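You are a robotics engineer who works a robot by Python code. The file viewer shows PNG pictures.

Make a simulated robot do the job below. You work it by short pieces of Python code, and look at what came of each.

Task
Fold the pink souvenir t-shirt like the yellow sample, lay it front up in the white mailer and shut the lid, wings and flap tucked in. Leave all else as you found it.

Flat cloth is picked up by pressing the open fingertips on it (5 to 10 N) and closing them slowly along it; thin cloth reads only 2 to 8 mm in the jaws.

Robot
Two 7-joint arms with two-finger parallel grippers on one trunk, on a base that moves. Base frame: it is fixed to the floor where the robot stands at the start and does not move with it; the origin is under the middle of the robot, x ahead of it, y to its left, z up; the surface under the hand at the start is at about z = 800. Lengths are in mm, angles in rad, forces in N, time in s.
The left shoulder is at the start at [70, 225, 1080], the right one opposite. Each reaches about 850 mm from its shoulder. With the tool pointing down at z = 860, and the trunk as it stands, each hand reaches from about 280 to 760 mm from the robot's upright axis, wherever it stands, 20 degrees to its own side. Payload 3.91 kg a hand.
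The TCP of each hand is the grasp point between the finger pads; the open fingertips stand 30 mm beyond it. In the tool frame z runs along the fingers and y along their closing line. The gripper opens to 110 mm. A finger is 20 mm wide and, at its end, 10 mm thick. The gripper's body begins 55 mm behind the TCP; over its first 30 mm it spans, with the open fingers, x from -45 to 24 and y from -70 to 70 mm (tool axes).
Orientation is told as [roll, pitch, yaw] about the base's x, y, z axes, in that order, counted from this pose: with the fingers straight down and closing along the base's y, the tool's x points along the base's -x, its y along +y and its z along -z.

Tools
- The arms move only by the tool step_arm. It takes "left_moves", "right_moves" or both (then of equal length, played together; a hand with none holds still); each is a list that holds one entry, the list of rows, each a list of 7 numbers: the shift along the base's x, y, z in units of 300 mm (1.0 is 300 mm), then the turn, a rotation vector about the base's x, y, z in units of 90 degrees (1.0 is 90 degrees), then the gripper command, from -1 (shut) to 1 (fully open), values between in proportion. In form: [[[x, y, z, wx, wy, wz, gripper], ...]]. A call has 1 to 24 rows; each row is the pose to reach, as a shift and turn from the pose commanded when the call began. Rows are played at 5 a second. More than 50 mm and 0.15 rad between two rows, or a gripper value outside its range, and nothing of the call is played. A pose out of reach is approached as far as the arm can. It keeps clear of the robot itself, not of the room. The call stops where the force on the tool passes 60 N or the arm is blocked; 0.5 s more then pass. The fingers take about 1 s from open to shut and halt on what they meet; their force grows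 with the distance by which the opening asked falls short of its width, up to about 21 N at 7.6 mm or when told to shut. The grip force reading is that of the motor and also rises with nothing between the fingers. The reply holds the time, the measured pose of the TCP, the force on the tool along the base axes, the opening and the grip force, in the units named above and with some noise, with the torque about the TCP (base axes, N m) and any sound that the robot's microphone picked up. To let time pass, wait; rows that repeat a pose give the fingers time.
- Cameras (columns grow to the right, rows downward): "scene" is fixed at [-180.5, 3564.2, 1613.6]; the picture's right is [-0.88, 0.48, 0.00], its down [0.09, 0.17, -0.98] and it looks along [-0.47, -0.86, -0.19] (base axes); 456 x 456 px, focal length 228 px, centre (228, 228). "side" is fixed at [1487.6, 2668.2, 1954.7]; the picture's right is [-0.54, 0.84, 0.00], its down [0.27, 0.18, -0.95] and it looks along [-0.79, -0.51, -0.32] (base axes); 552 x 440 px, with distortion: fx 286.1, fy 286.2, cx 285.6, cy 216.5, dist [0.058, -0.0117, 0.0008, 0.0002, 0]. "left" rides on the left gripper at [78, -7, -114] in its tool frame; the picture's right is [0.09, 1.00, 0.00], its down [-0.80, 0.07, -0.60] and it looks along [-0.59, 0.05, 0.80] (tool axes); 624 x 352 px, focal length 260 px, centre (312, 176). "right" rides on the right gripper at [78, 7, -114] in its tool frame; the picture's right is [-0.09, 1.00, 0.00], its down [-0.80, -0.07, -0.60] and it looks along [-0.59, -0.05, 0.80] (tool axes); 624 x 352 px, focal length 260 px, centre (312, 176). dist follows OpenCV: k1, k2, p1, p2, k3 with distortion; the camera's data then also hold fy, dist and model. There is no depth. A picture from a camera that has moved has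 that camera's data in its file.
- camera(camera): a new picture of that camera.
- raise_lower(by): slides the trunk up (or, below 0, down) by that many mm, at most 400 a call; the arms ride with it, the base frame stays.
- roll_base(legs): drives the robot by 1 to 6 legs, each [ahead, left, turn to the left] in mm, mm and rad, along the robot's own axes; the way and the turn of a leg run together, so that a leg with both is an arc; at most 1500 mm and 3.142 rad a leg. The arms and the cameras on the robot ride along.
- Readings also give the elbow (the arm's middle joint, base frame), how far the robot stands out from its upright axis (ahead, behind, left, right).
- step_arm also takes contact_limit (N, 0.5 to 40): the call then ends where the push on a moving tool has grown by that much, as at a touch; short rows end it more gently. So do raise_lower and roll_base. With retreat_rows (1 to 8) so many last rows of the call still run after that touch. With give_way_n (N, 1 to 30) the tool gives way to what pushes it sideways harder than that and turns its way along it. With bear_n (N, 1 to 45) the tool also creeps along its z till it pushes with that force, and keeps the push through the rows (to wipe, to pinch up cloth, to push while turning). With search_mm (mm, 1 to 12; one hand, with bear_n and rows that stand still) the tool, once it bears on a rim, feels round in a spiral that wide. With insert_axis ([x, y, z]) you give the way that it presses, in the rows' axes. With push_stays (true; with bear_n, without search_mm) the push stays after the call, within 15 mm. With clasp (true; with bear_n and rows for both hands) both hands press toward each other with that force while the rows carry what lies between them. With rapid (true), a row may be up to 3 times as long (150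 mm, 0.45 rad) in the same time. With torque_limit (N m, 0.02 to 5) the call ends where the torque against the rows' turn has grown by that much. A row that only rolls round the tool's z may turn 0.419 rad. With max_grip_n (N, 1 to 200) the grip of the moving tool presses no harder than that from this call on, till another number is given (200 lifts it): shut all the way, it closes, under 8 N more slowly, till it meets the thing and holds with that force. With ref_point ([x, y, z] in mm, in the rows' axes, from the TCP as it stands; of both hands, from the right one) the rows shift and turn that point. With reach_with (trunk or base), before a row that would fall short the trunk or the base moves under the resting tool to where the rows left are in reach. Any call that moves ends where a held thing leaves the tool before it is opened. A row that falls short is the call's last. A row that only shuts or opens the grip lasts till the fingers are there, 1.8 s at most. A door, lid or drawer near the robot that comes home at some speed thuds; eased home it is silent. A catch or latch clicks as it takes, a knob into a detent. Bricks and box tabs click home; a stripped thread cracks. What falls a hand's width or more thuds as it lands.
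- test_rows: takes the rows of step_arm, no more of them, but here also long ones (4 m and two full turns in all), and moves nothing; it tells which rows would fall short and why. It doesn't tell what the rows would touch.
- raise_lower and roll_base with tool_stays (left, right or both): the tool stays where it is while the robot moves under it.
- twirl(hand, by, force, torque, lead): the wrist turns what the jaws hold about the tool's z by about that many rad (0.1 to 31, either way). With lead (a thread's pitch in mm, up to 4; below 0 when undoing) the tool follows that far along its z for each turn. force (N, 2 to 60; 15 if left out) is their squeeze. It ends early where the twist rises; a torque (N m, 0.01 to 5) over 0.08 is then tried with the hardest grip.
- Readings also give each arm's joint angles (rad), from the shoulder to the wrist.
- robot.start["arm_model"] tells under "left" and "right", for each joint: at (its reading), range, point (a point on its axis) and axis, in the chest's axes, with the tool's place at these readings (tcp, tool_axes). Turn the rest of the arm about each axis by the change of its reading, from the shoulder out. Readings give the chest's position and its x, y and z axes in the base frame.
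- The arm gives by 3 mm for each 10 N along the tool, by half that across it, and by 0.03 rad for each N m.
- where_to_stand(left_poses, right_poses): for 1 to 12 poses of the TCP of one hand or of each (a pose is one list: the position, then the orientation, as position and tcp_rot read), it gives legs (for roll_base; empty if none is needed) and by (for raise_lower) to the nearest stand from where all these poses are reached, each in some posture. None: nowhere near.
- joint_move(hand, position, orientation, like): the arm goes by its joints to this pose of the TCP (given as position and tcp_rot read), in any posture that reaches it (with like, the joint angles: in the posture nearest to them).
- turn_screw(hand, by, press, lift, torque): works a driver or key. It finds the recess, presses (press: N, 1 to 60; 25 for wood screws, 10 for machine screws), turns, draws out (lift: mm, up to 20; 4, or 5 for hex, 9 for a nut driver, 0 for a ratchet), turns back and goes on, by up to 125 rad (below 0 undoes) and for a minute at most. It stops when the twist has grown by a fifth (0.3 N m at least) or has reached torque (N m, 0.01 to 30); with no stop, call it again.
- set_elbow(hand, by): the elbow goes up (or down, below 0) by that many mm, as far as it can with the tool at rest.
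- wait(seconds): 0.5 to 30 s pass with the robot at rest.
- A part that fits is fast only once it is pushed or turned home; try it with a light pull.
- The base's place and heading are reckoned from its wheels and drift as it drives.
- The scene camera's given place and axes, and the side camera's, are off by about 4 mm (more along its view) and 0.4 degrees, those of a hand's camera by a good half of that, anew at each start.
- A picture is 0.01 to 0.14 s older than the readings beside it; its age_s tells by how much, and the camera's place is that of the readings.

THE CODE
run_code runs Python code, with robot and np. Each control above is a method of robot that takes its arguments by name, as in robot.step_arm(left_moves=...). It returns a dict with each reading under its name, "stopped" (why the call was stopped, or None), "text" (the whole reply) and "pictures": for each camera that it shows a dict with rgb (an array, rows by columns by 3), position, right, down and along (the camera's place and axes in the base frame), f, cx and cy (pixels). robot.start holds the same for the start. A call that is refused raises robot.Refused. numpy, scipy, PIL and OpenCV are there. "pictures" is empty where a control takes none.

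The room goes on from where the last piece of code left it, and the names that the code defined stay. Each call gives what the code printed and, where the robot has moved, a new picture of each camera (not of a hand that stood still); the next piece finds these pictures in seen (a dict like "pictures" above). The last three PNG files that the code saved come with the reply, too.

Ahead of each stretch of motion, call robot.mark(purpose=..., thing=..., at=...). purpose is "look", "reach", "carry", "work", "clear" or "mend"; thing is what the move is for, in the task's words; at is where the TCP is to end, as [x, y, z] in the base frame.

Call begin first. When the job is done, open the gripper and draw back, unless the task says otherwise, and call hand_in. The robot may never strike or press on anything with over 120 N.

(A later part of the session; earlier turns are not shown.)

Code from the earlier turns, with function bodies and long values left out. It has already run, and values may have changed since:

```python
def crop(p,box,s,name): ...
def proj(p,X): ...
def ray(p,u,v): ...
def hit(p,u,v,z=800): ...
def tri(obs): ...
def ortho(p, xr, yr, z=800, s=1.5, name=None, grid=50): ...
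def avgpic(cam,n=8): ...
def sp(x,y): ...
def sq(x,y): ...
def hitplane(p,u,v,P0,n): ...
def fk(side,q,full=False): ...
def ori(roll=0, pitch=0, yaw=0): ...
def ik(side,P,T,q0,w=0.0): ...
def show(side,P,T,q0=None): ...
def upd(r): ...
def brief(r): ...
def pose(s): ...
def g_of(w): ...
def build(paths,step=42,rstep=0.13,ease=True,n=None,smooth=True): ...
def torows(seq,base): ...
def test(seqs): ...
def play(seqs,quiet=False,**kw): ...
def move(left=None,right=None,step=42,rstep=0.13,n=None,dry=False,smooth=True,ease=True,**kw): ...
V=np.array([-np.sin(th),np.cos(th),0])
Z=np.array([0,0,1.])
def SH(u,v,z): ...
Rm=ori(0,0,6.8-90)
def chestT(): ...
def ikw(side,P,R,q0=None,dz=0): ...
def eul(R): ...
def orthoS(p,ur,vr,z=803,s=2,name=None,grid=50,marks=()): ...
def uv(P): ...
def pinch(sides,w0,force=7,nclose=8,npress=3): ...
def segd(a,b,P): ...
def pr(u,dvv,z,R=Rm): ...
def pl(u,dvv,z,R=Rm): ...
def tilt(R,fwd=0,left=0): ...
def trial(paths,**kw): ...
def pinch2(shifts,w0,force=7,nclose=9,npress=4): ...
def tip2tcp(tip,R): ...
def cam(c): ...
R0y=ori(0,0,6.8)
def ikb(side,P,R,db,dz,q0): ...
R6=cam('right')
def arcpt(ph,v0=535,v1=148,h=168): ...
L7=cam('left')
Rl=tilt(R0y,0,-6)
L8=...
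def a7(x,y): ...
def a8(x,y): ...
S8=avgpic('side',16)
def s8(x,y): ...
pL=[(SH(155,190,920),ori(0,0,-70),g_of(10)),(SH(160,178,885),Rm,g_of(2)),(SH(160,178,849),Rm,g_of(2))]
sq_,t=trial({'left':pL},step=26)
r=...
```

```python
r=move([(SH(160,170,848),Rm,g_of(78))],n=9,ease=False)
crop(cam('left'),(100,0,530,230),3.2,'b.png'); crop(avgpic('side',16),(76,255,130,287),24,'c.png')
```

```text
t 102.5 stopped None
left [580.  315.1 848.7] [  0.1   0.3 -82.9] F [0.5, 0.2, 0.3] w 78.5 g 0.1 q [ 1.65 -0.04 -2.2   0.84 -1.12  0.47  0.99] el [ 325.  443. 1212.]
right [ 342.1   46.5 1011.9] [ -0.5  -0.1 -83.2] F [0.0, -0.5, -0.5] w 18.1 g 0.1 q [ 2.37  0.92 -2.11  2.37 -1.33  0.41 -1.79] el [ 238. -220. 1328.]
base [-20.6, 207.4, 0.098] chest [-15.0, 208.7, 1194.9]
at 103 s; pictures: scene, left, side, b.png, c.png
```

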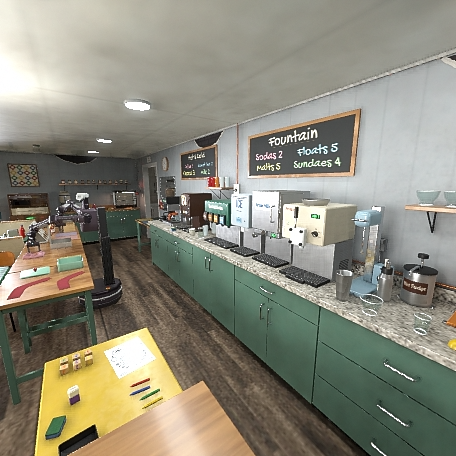

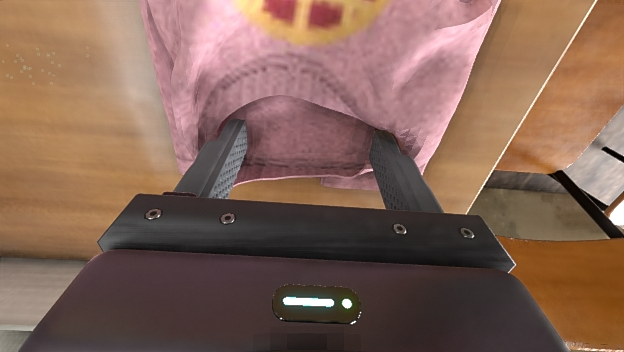

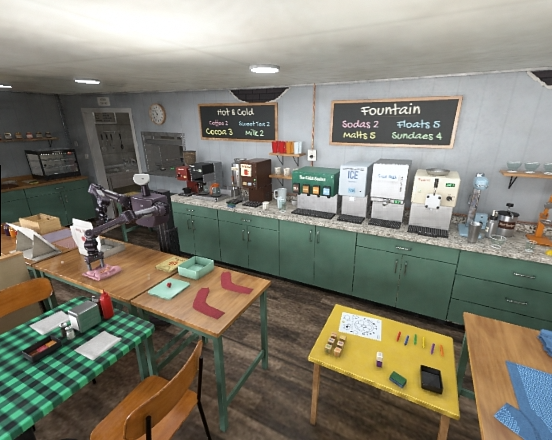

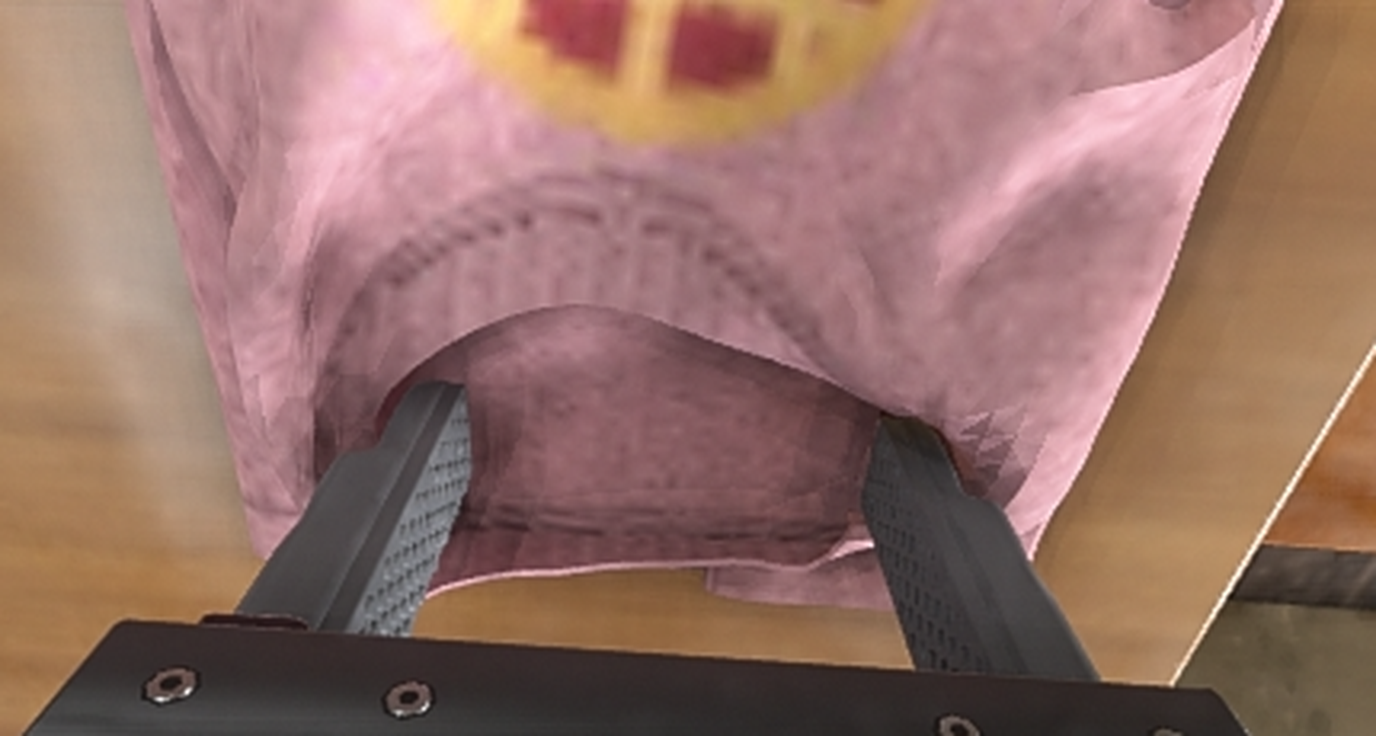

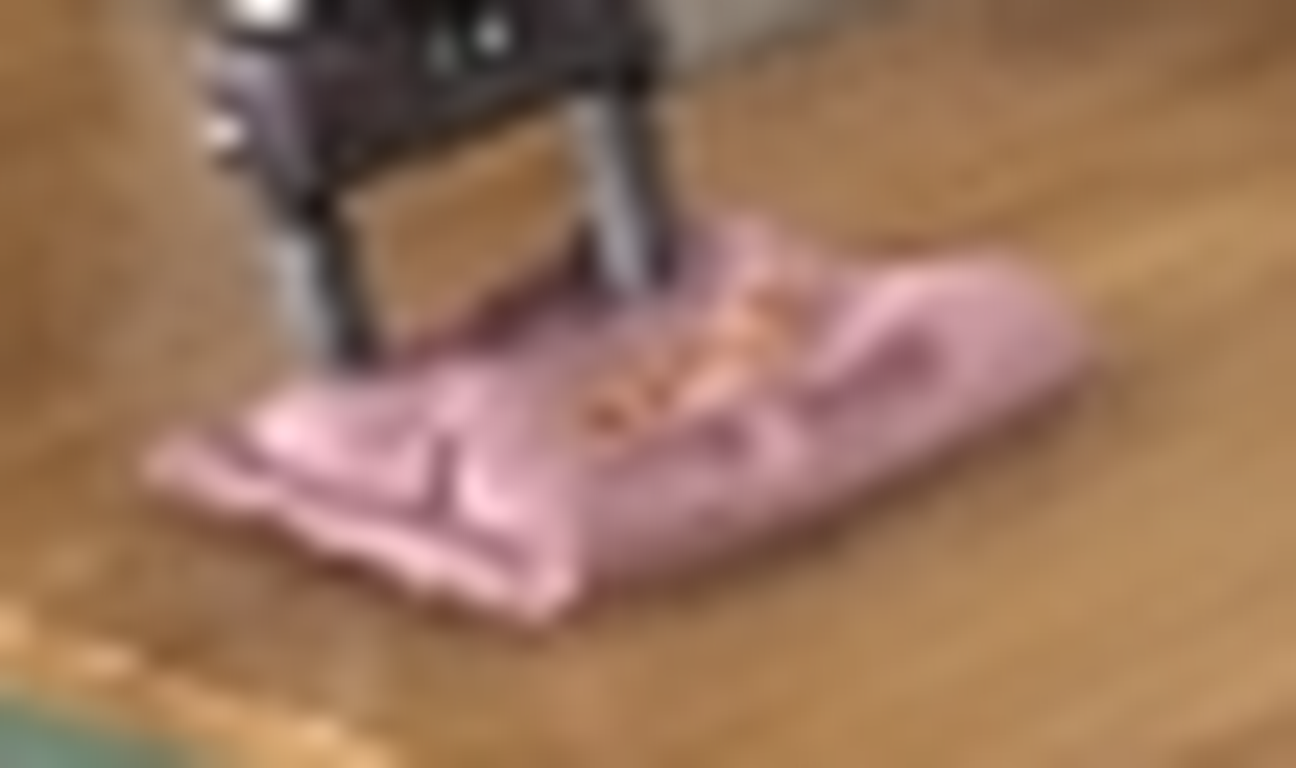

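```python
robot.mark(purpose='work',thing='pink souvenir t-shirt',at=SH(160,205,843).round().tolist())
r=move([(SH(160,168,850),Rm,g_of(62))],n=2,ease=False,quiet=True)
r=move([(SH(160,170,885),Rm,g_of(66)),(SH(160,190,898),Rm,g_of(100)),(SH(160,205,888),Rm,1.0)],step=16,quiet=True)
crop(cam('left'),(100,0,530,230),3.2,'a.png')
r=move([(SH(160,205,843),Rm,1.0)],step=15)
crop(cam('left'),(100,0,530,230),3.2,'b.png'); crop(avgpic('side',16),(76,255,130,287),24,'c.png')
```

```text
t 107.1 stopped None
left [576.1 350.2 841.5] [  0.1  -0.1 -83.1] F [0.7, -0.2, 1.0] w 109.6 g 0.1 q [ 1.65  0.06 -2.17  0.91 -1.12  0.41  0.95] el [ 322.  472. 1209.]
right [ 341.9   46.6 1012.1] [ -0.4  -0.1 -83.2] F [0.9, -0.1, 0.0] w 18.1 g 0.0 q [ 2.37  0.92 -2.11  2.37 -1.33  0.41 -1.79] el [ 237. -220. 1326.]
base [-20.6, 207.4, 0.098] chest [-15.3, 208.9, 1194.9]
at 107 s; pictures: scene, left, side, a.png, b.png, c.png
```

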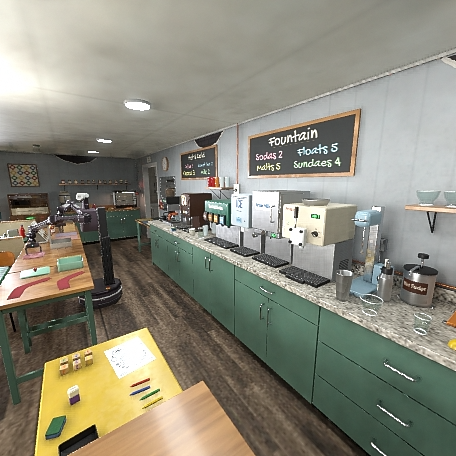

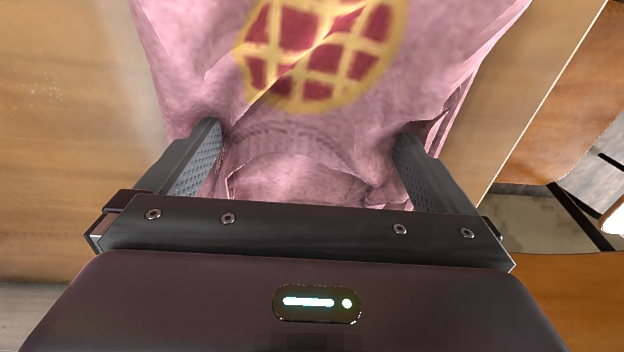

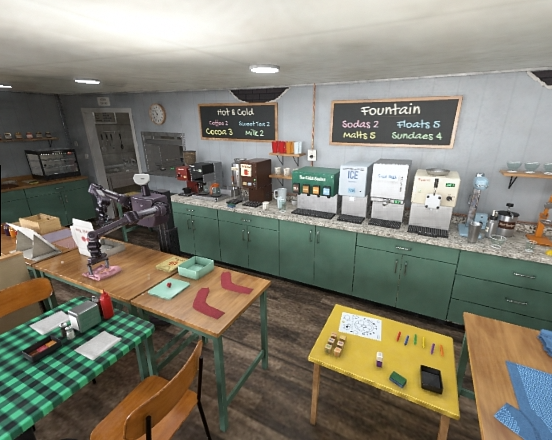

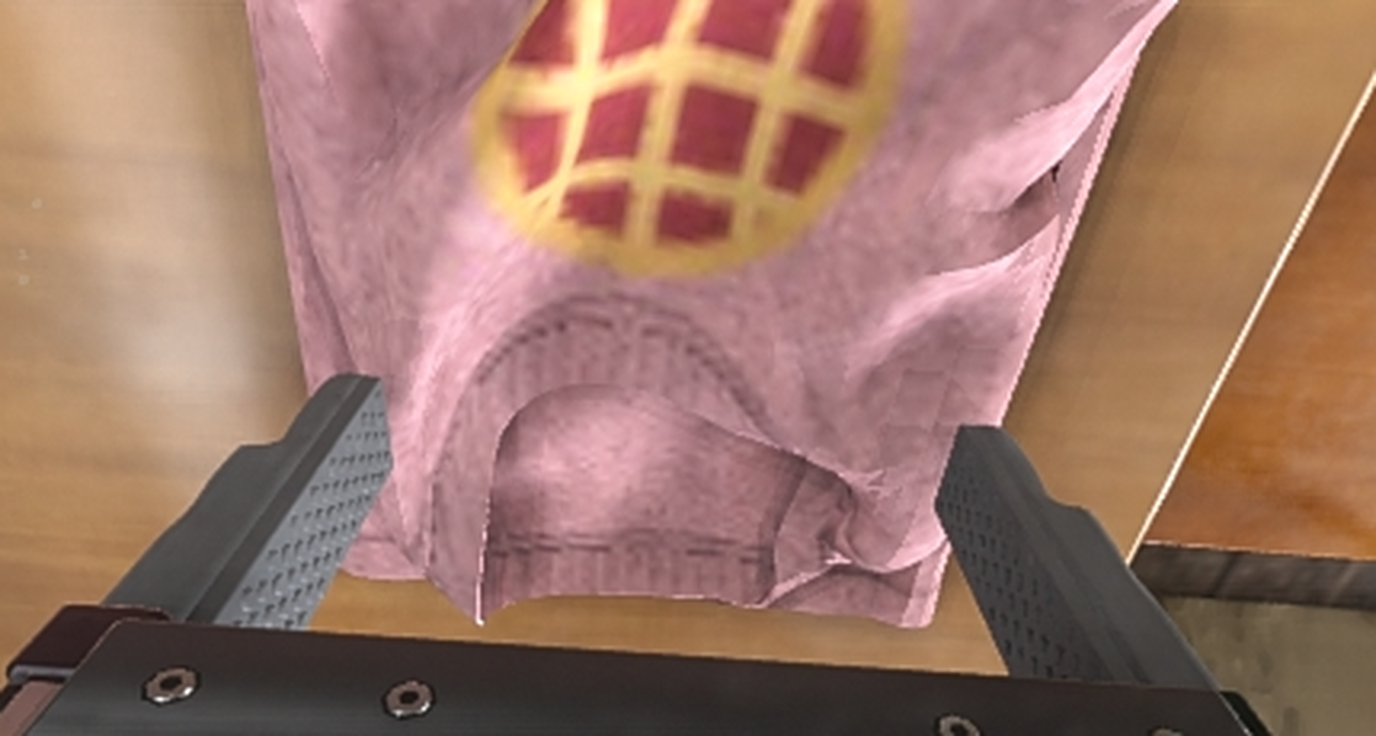

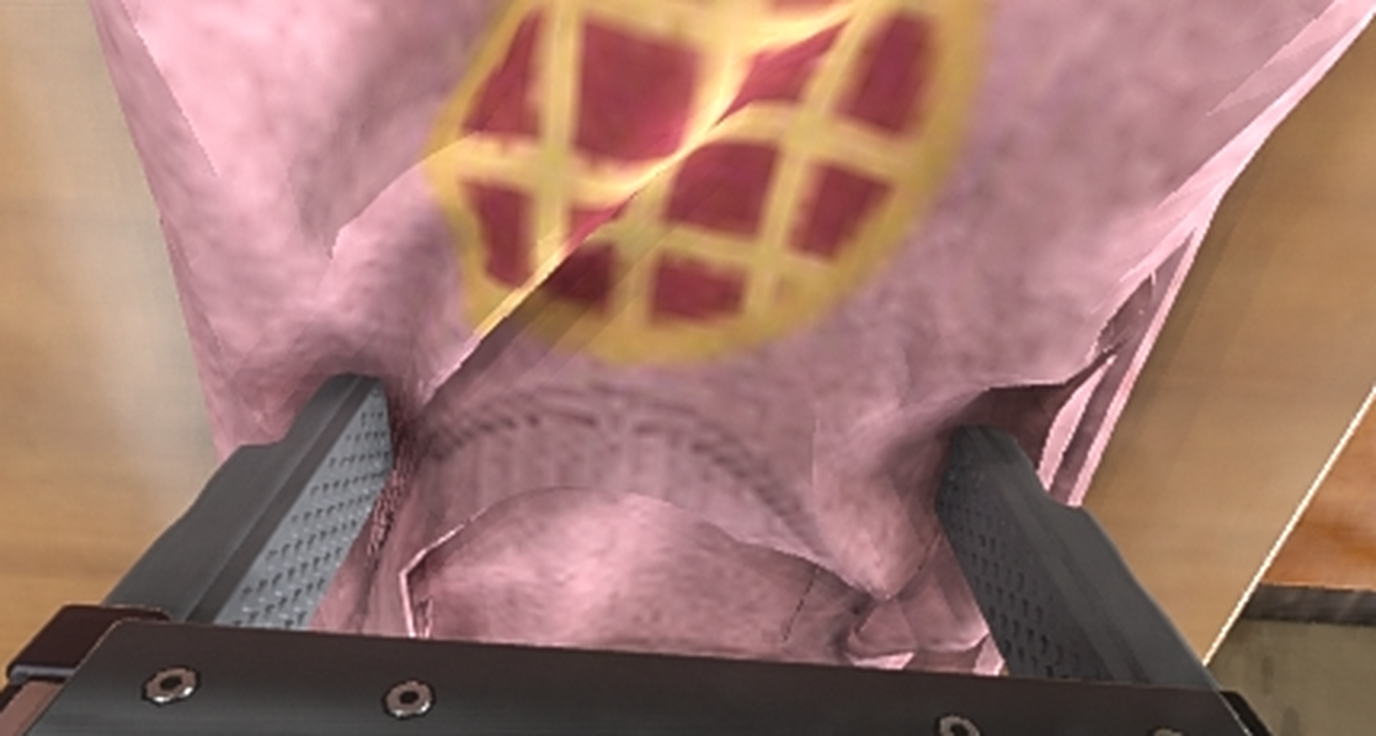

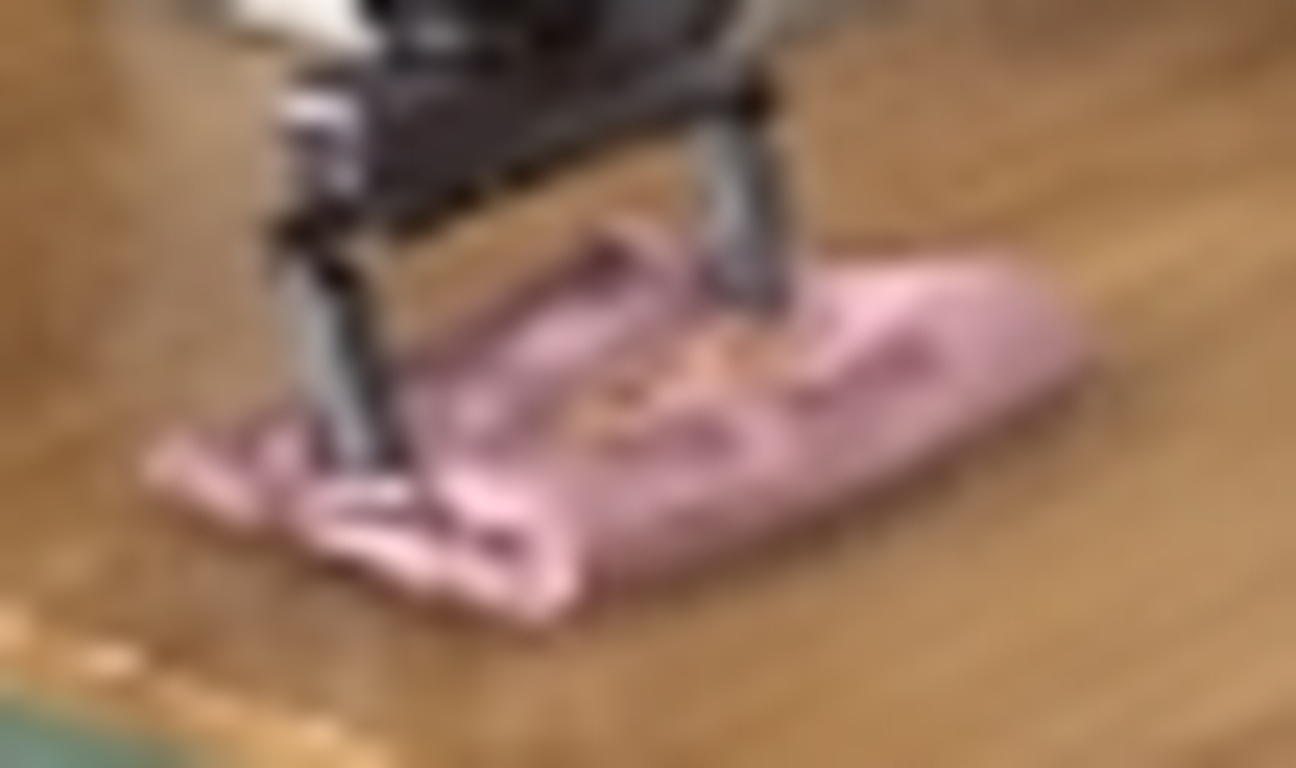

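```python
robot.mark(purpose='work',thing='pink souvenir t-shirt',at=SH(162,312,839).round().tolist())
r=move([(SH(160,208,880),Rm,1.0),(SH(161,255,900),Rm,1.0),(SH(162,308,888),Rm,1.0),(SH(162,312,860),Rm,1.0),(SH(162,312,839),Rm,1.0)],step=22)
crop(avgpic('side',8),(76,255,130,287),24,'b.png')
robot.mark(purpose='reach',thing='pink souvenir t-shirt',at=SH(140,325,960).round().tolist())
r=move([(SH(162,312,890),Rm,1.0),(SH(150,320,945),ori(0,0,-35),g_of(90)),(SH(135,325,965),R0y,g_of(70))],step=35)
L9=avgpic('left',3); orthoS(L9,(0,320),(50,450),z=825,s=2.8,name='a.png')
crop(avgpic('side',16),(76,255,130,287),24,'c.png')
```

```text
t 109.7 stopped None
left [564.5 456.2 843.8] [  0.3   0.1 -83.3] F [-0.5, 0.1, 3.3] w 109.5 g 0.1 q [ 1.7   0.31 -2.21  1.06 -1.08  0.38  0.83] el [ 307.  547. 1217.]
right [ 341.5   45.8 1011.7] [ -0.4  -0.1 -83.2] F [-1.0, 0.1, -0.8] w 18.1 g 0.1 q [ 2.37  0.92 -2.11  2.37 -1.34  0.41 -1.79] el [ 239. -220. 1327.]
base [-20.7, 207.4, 0.098] chest [-17.7, 208.9, 1195.8]
t 114.3 stopped None
left [536.2 466.1 960.6] [-0.3  0.5  6.9] F [0.2, 0.2, 0.2] w 69.3 g 0.0 q [ 1.91  0.48 -2.07  1.29 -1.33  0.39  2.38] el [ 271.  588. 1280.]
right [ 341.8   47.4 1011.7] [ -0.5  -0.1 -83.2] F [0.6, -0.1, -0.1] w 18.1 g 0.1 q [ 2.37  0.92 -2.11  2.37 -1.34  0.41 -1.79] el [ 236. -222. 1326.]
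base [-20.6, 207.4, 0.098] chest [-16.8, 208.9, 1194.3]
at 114 s; pictures: scene, left, side, b.png, a.png, c.png
```

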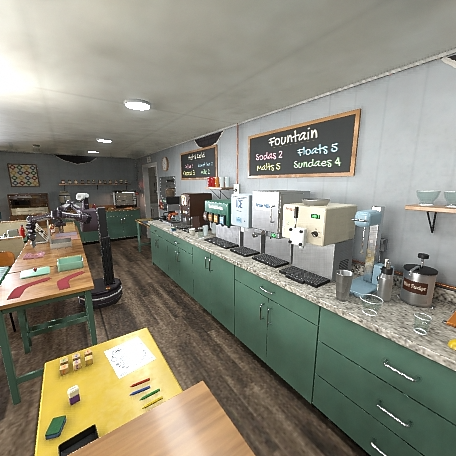

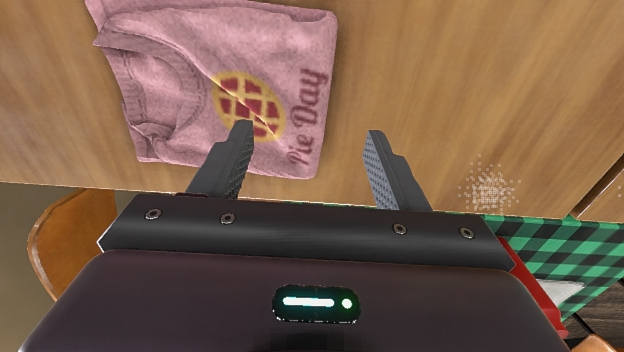

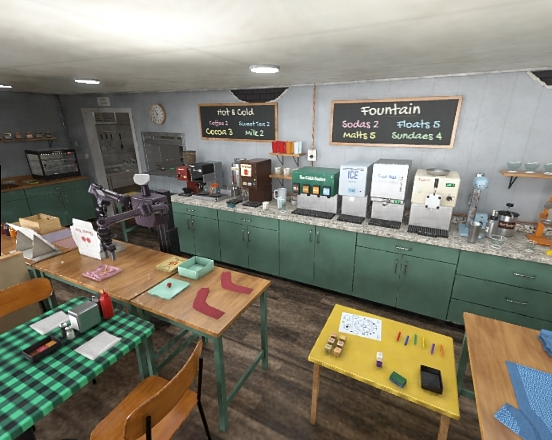

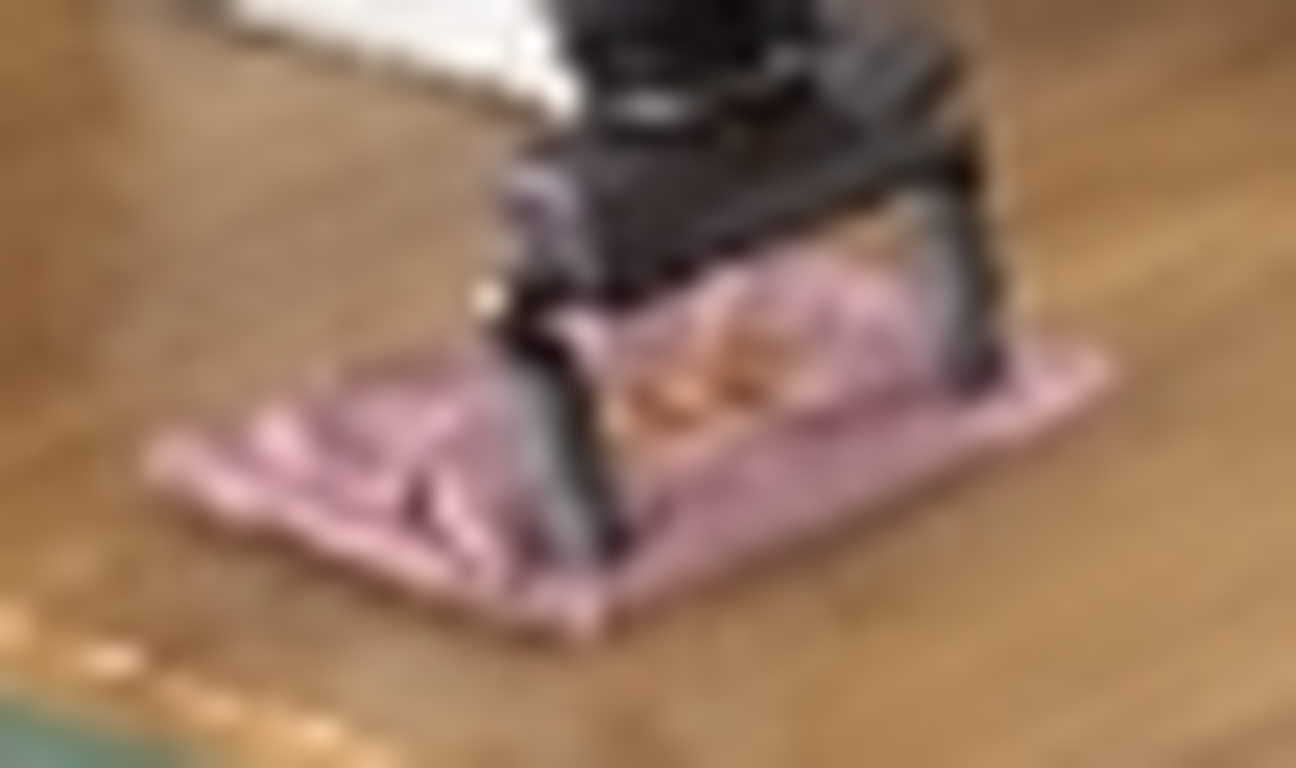

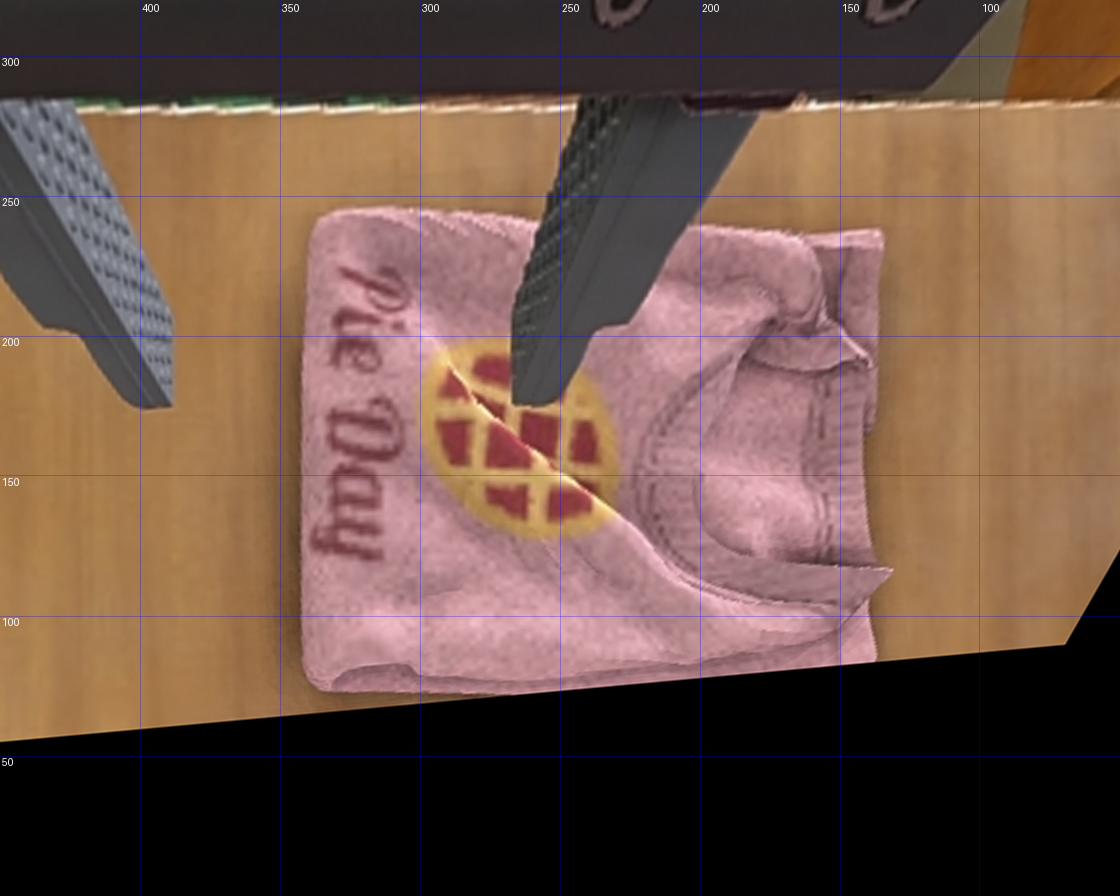

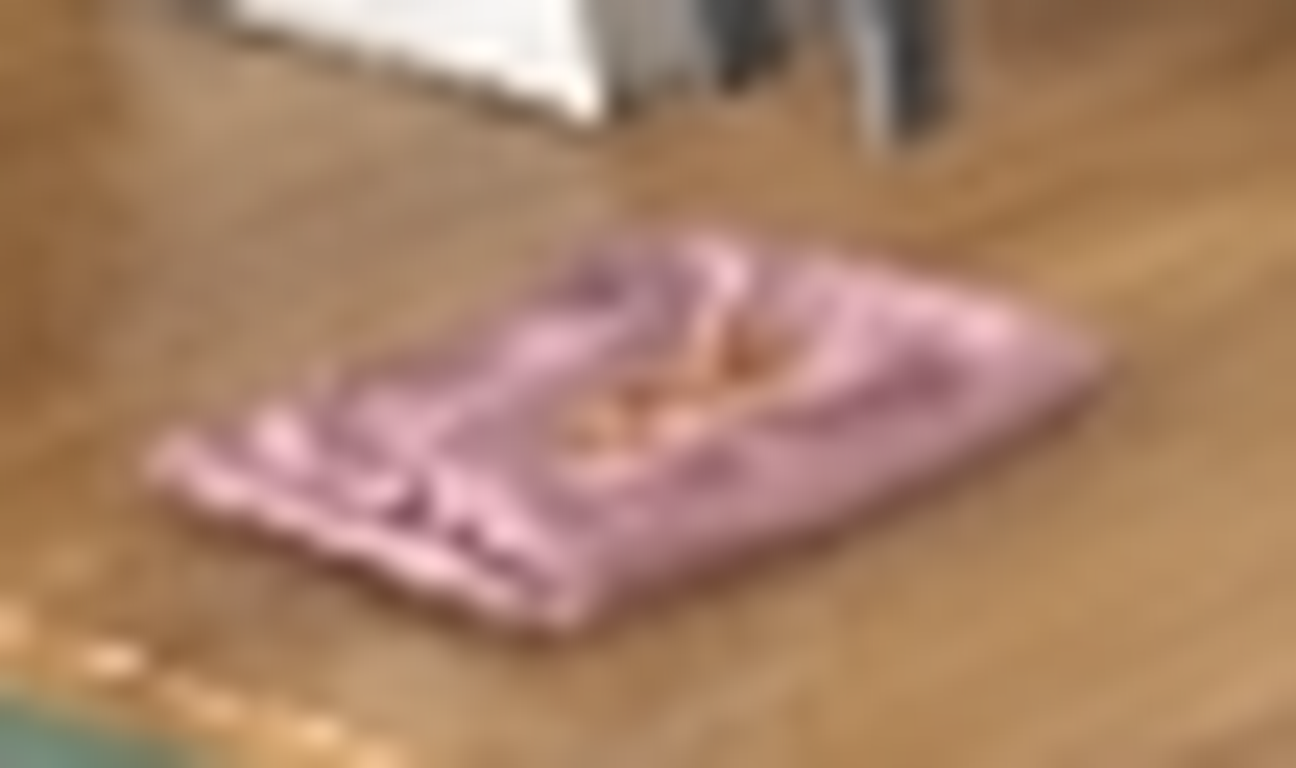

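```python
Rp=tilt(R0y,0,-9); c=Rp[:,1]; print(Rp[:,2].round(2),c.round(2))
w0=56
tipc=SH(160,307,0)+Z*815+c*w0/2
robot.mark(purpose='reach',thing='pink souvenir t-shirt',at=tip2tcp(tipc,Rp).round().tolist())
r=move([(tip2tcp(tipc+Z*45,Rp),Rp,g_of(w0)),(tip2tcp(tipc,Rp),Rp,g_of(w0))],step=20); 
crop(cam('left'),(100,0,530,230),3.2,'a.png')
```

```text
[ 0.02 -0.16 -0.99] [-0.12  0.98 -0.16]
t 116.3 stopped None
left [557.6 484.1 840.6] [-9.  -0.3  6.9] F [-0.5, 0.4, 1.0] w 55.7 g 0.0 q [ 1.66  0.5  -2.1   1.11 -1.04  0.39  2.28] el [ 284.  595. 1206.]
right [ 341.8   47.5 1011.7] [ -0.5  -0.1 -83.2] F [0.2, 0.0, 0.2] w 18.1 g 0.1 q [ 2.37  0.92 -2.11  2.37 -1.34  0.41 -1.79] el [ 237. -221. 1325.]
base [-20.7, 207.4, 0.098] chest [-16.8, 209.0, 1194.1]
at 116 s; pictures: scene, left, side, a.png
```

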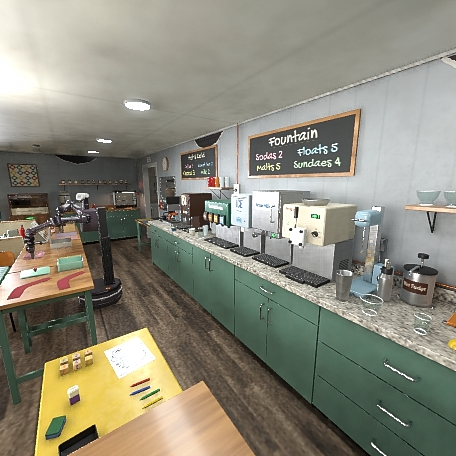

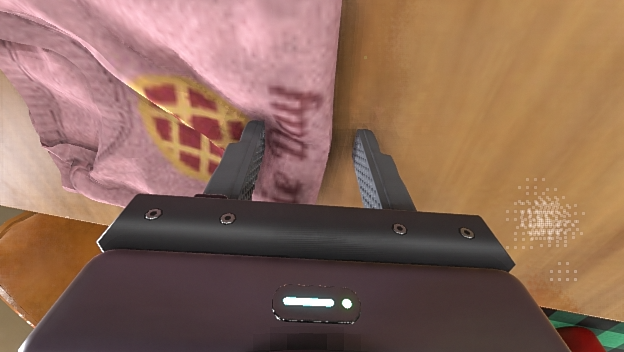

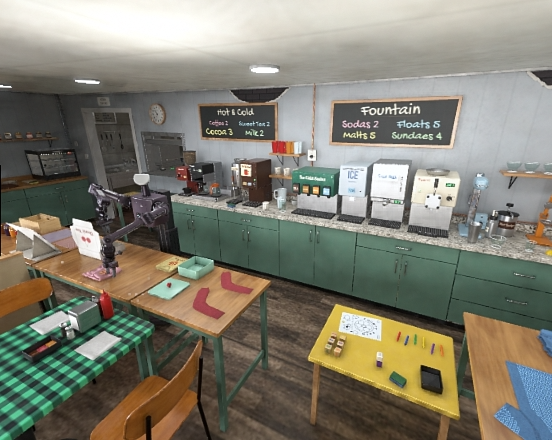

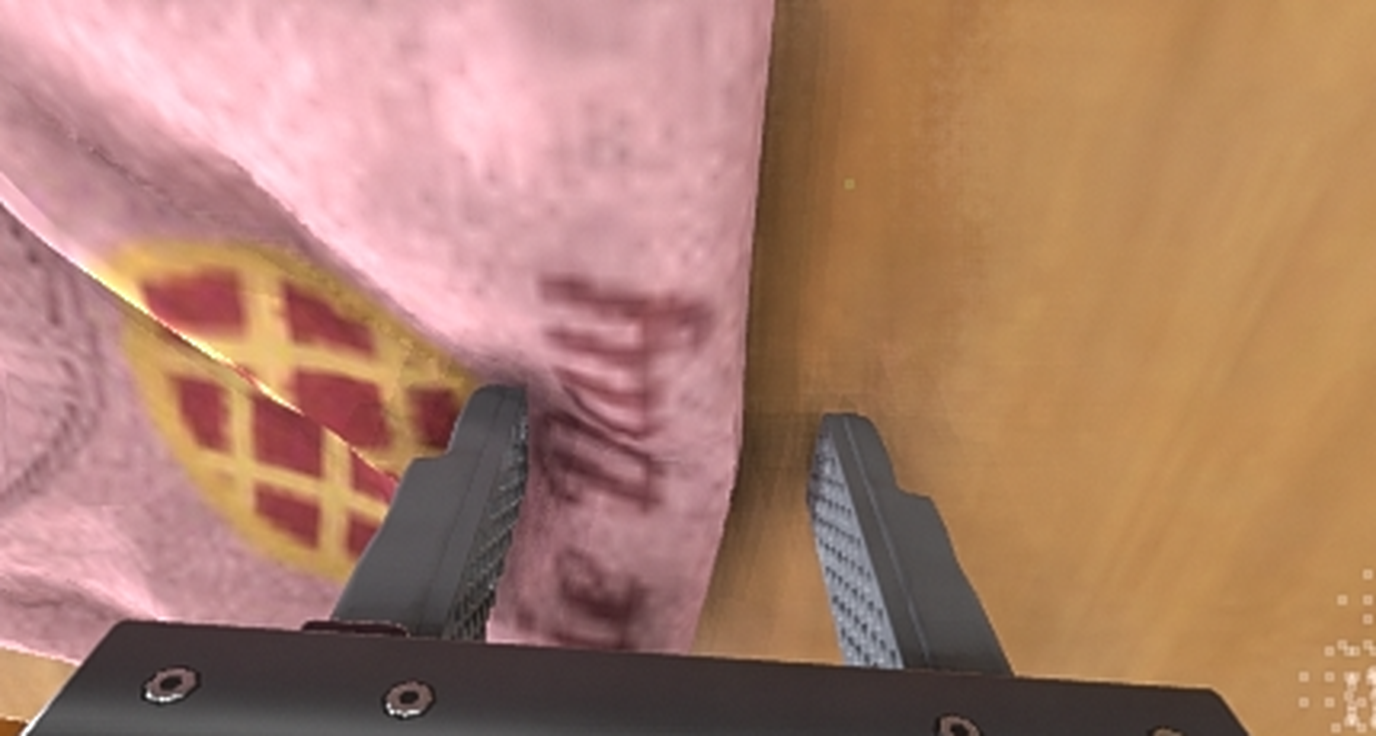

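```python
robot.mark(purpose='work',thing='pink souvenir t-shirt',at=(pose('left')[0]-22*V).round().tolist())
r=pinch2({'left':-22*V+2*Z},w0,force=7,nclose=11); brief(r); print(uv(r['left_position']))
crop(cam('left'),(100,0,530,230),3.2,'a.png'); crop(avgpic('side',16),(76,255,130,287),24,'c.png')
```

```text
t 119.8 stopped None
left [561.6 461.7 836.2] [-9.1 -0.6  6.7] F [-1.2, 1.7, 6.0] w 8.5 g 11.7 q [ 1.63  0.46 -2.08  1.1  -1.04  0.37  2.31] el [ 289.  584. 1202.]
right [ 341.5   47.5 1011.8] [ -0.5  -0.1 -83.2] F [-0.6, 0.3, 1.3] w 18.1 g 0.1 q [ 2.37  0.92 -2.11  2.37 -1.34  0.41 -1.79] el [ 240. -221. 1326.]
base [-20.7, 207.4, 0.1] chest [-17.7, 209.5, 1195.7]
[159.3 317.1 836.2]
at 120 s; pictures: scene, left, side, a.png, c.png
```

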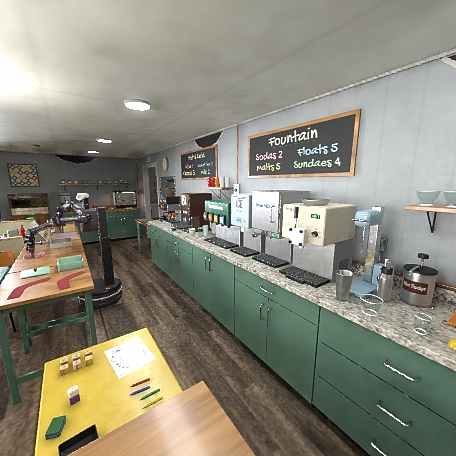

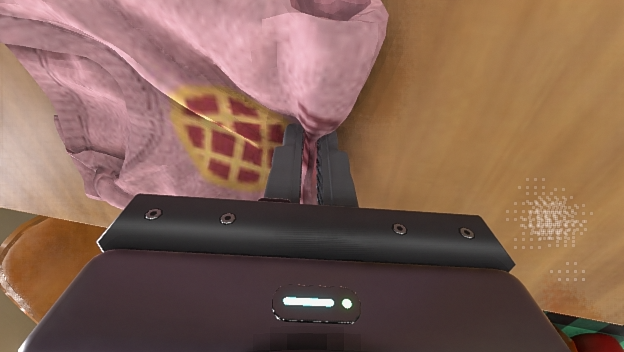

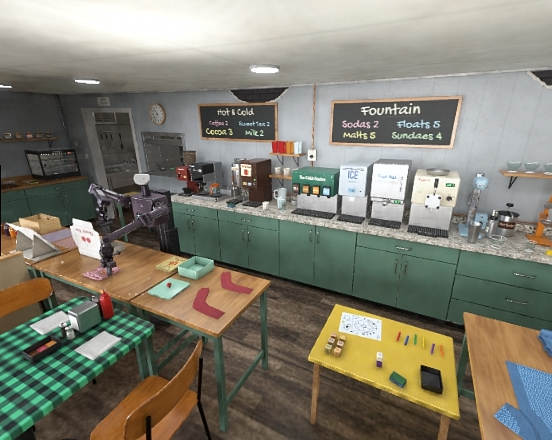

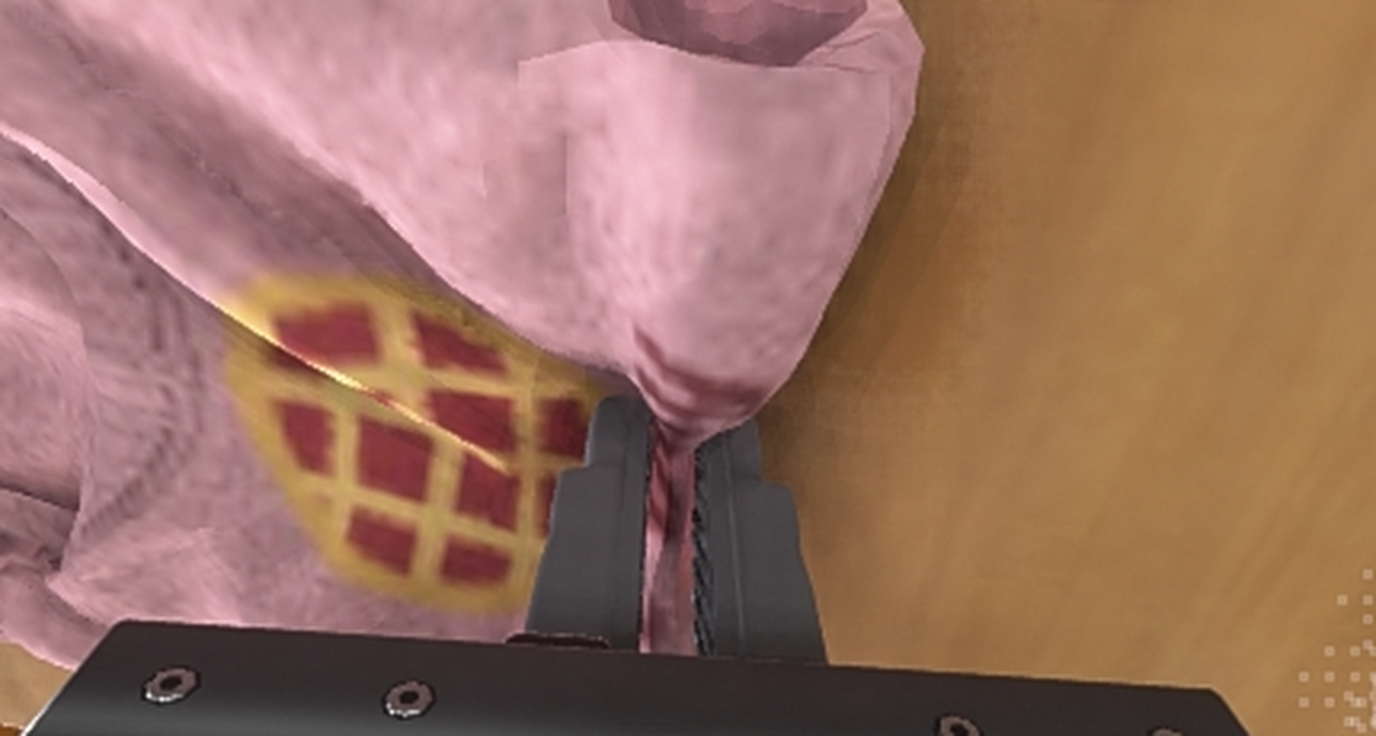

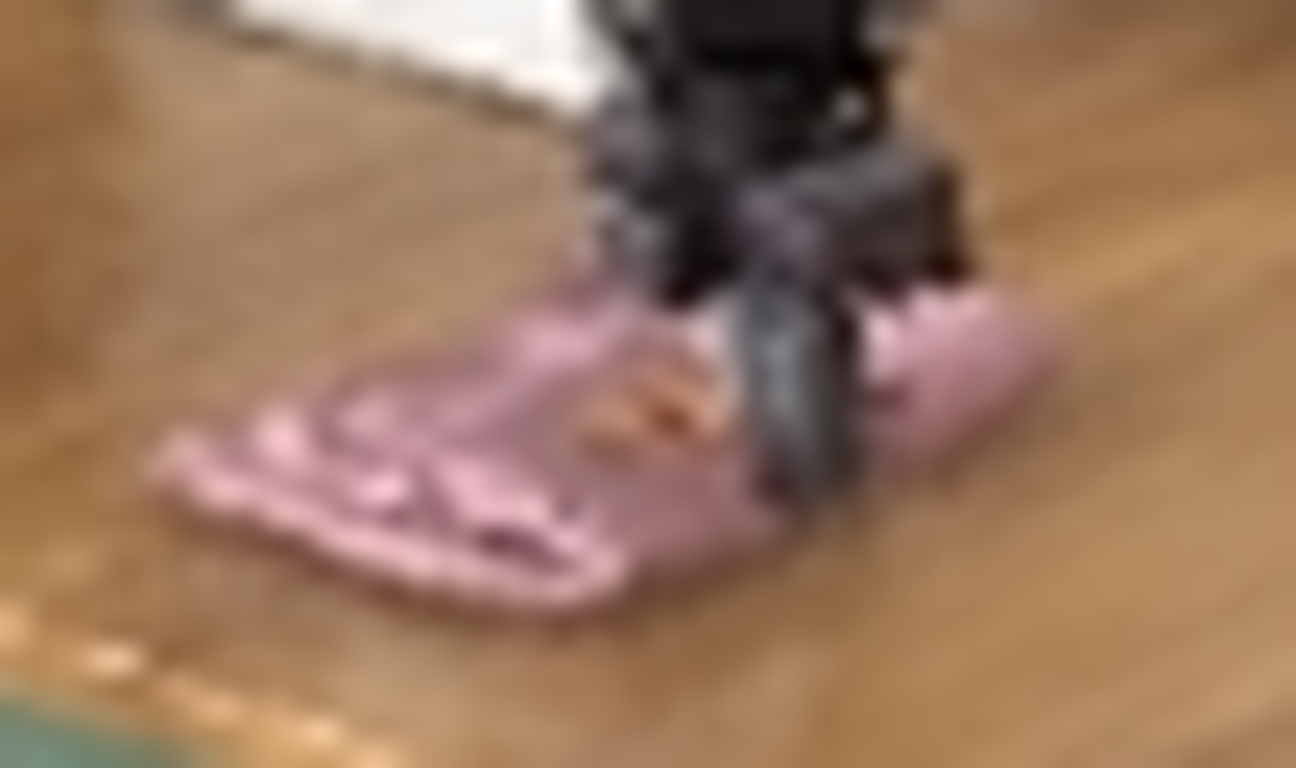

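```python
def r6(x,y,z): return uv(hit(R6,150+x/3,y/3,z))
print('floor',[r6(*q,803) for q in [(765,583),(247,72),(343,470),(848,30),(445,604)]])
for z in (860,865): print(z,[r6(*q,z) for q in [(178,60),(283,435),(300,495),(187,76),(840,3),(170,45),(520,0),(938,5),(820,595)]])
pL=[(SH(160,312,870),Rp,-1),(SH(160,270,980),Rp,-1),(SH(150,250,1055),Rp,-1),(SH(80,255,1095),Rp,-1),(SH(-50,260,1105),Rp,-1)]
sq_,t=trial({'left':pL},step=26); print(t,len(sq_['left']))
if 'short' not in t:
    robot.mark(purpose='carry',thing='pink souvenir t-shirt',at=pL[-1][0].round().tolist())
    r=play(sq_)
    crop(cam('left'),(100,0,530,230),3.2,'a.png'); crop(avgpic('side',8),(60,200,200,300),9,'c.png')
```

```text
floor [array([  24.1, -278.8,  803. ]), array([-191.3,  -18.5,  803. ]), array([-190.1, -188.4,  803. ]), array([ 21.2, -24.1, 803. ]), array([-150.7, -279.9,  803. ])]
860 [array([-194.7,   -8.7,  860. ]), array([-194.4, -135.5,  860. ]), array([-194.3, -164. ,  860. ]), array([-193.4,  -13. ,  860. ]), array([ -3.7, -11.4, 860. ]), array([-195.8,   -4.9,  860. ]), array([-93.6,  -2.8, 860. ]), array([ 23.9, -14.2, 860. ]), array([  27.7, -237.1,  860. ])]
865 [array([-192.9,   -8.4,  865. ]), array([-192.7, -132.8,  865. ]), array([-192.5, -160.7,  865. ]), array([-191.6,  -12.5,  865. ]), array([ -5.5, -11. , 865. ]), array([-194. ,   -4.6,  865. ]), array([-93.7,  -2.6, 865. ]), array([ 21.6, -13.8, 865. ]), array([  25.3, -232.5,  865. ])]
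every row is in reach 19
t 124.5 stopped None
left [ 360.7  379.4 1102.4] [-8.9  0.3  6.9] F [0.1, 0.5, -0.2] w 7.8 g 10.4 q [ 2.45  0.75 -2.    2.1  -1.26  0.67  2.95] el [ 160.  646. 1366.]
right [ 342.    47.6 1011.7] [ -0.5  -0.1 -83.2] F [-0.5, 0.7, 0.1] w 18.1 g 0.0 q [ 2.37  0.92 -2.11  2.36 -1.34  0.41 -1.8 ] el [ 240. -221. 1326.]
base [-20.7, 207.4, 0.098] chest [-18.2, 209.0, 1195.3]
at 129 s; pictures: scene, left, side, a.png, c.png
```

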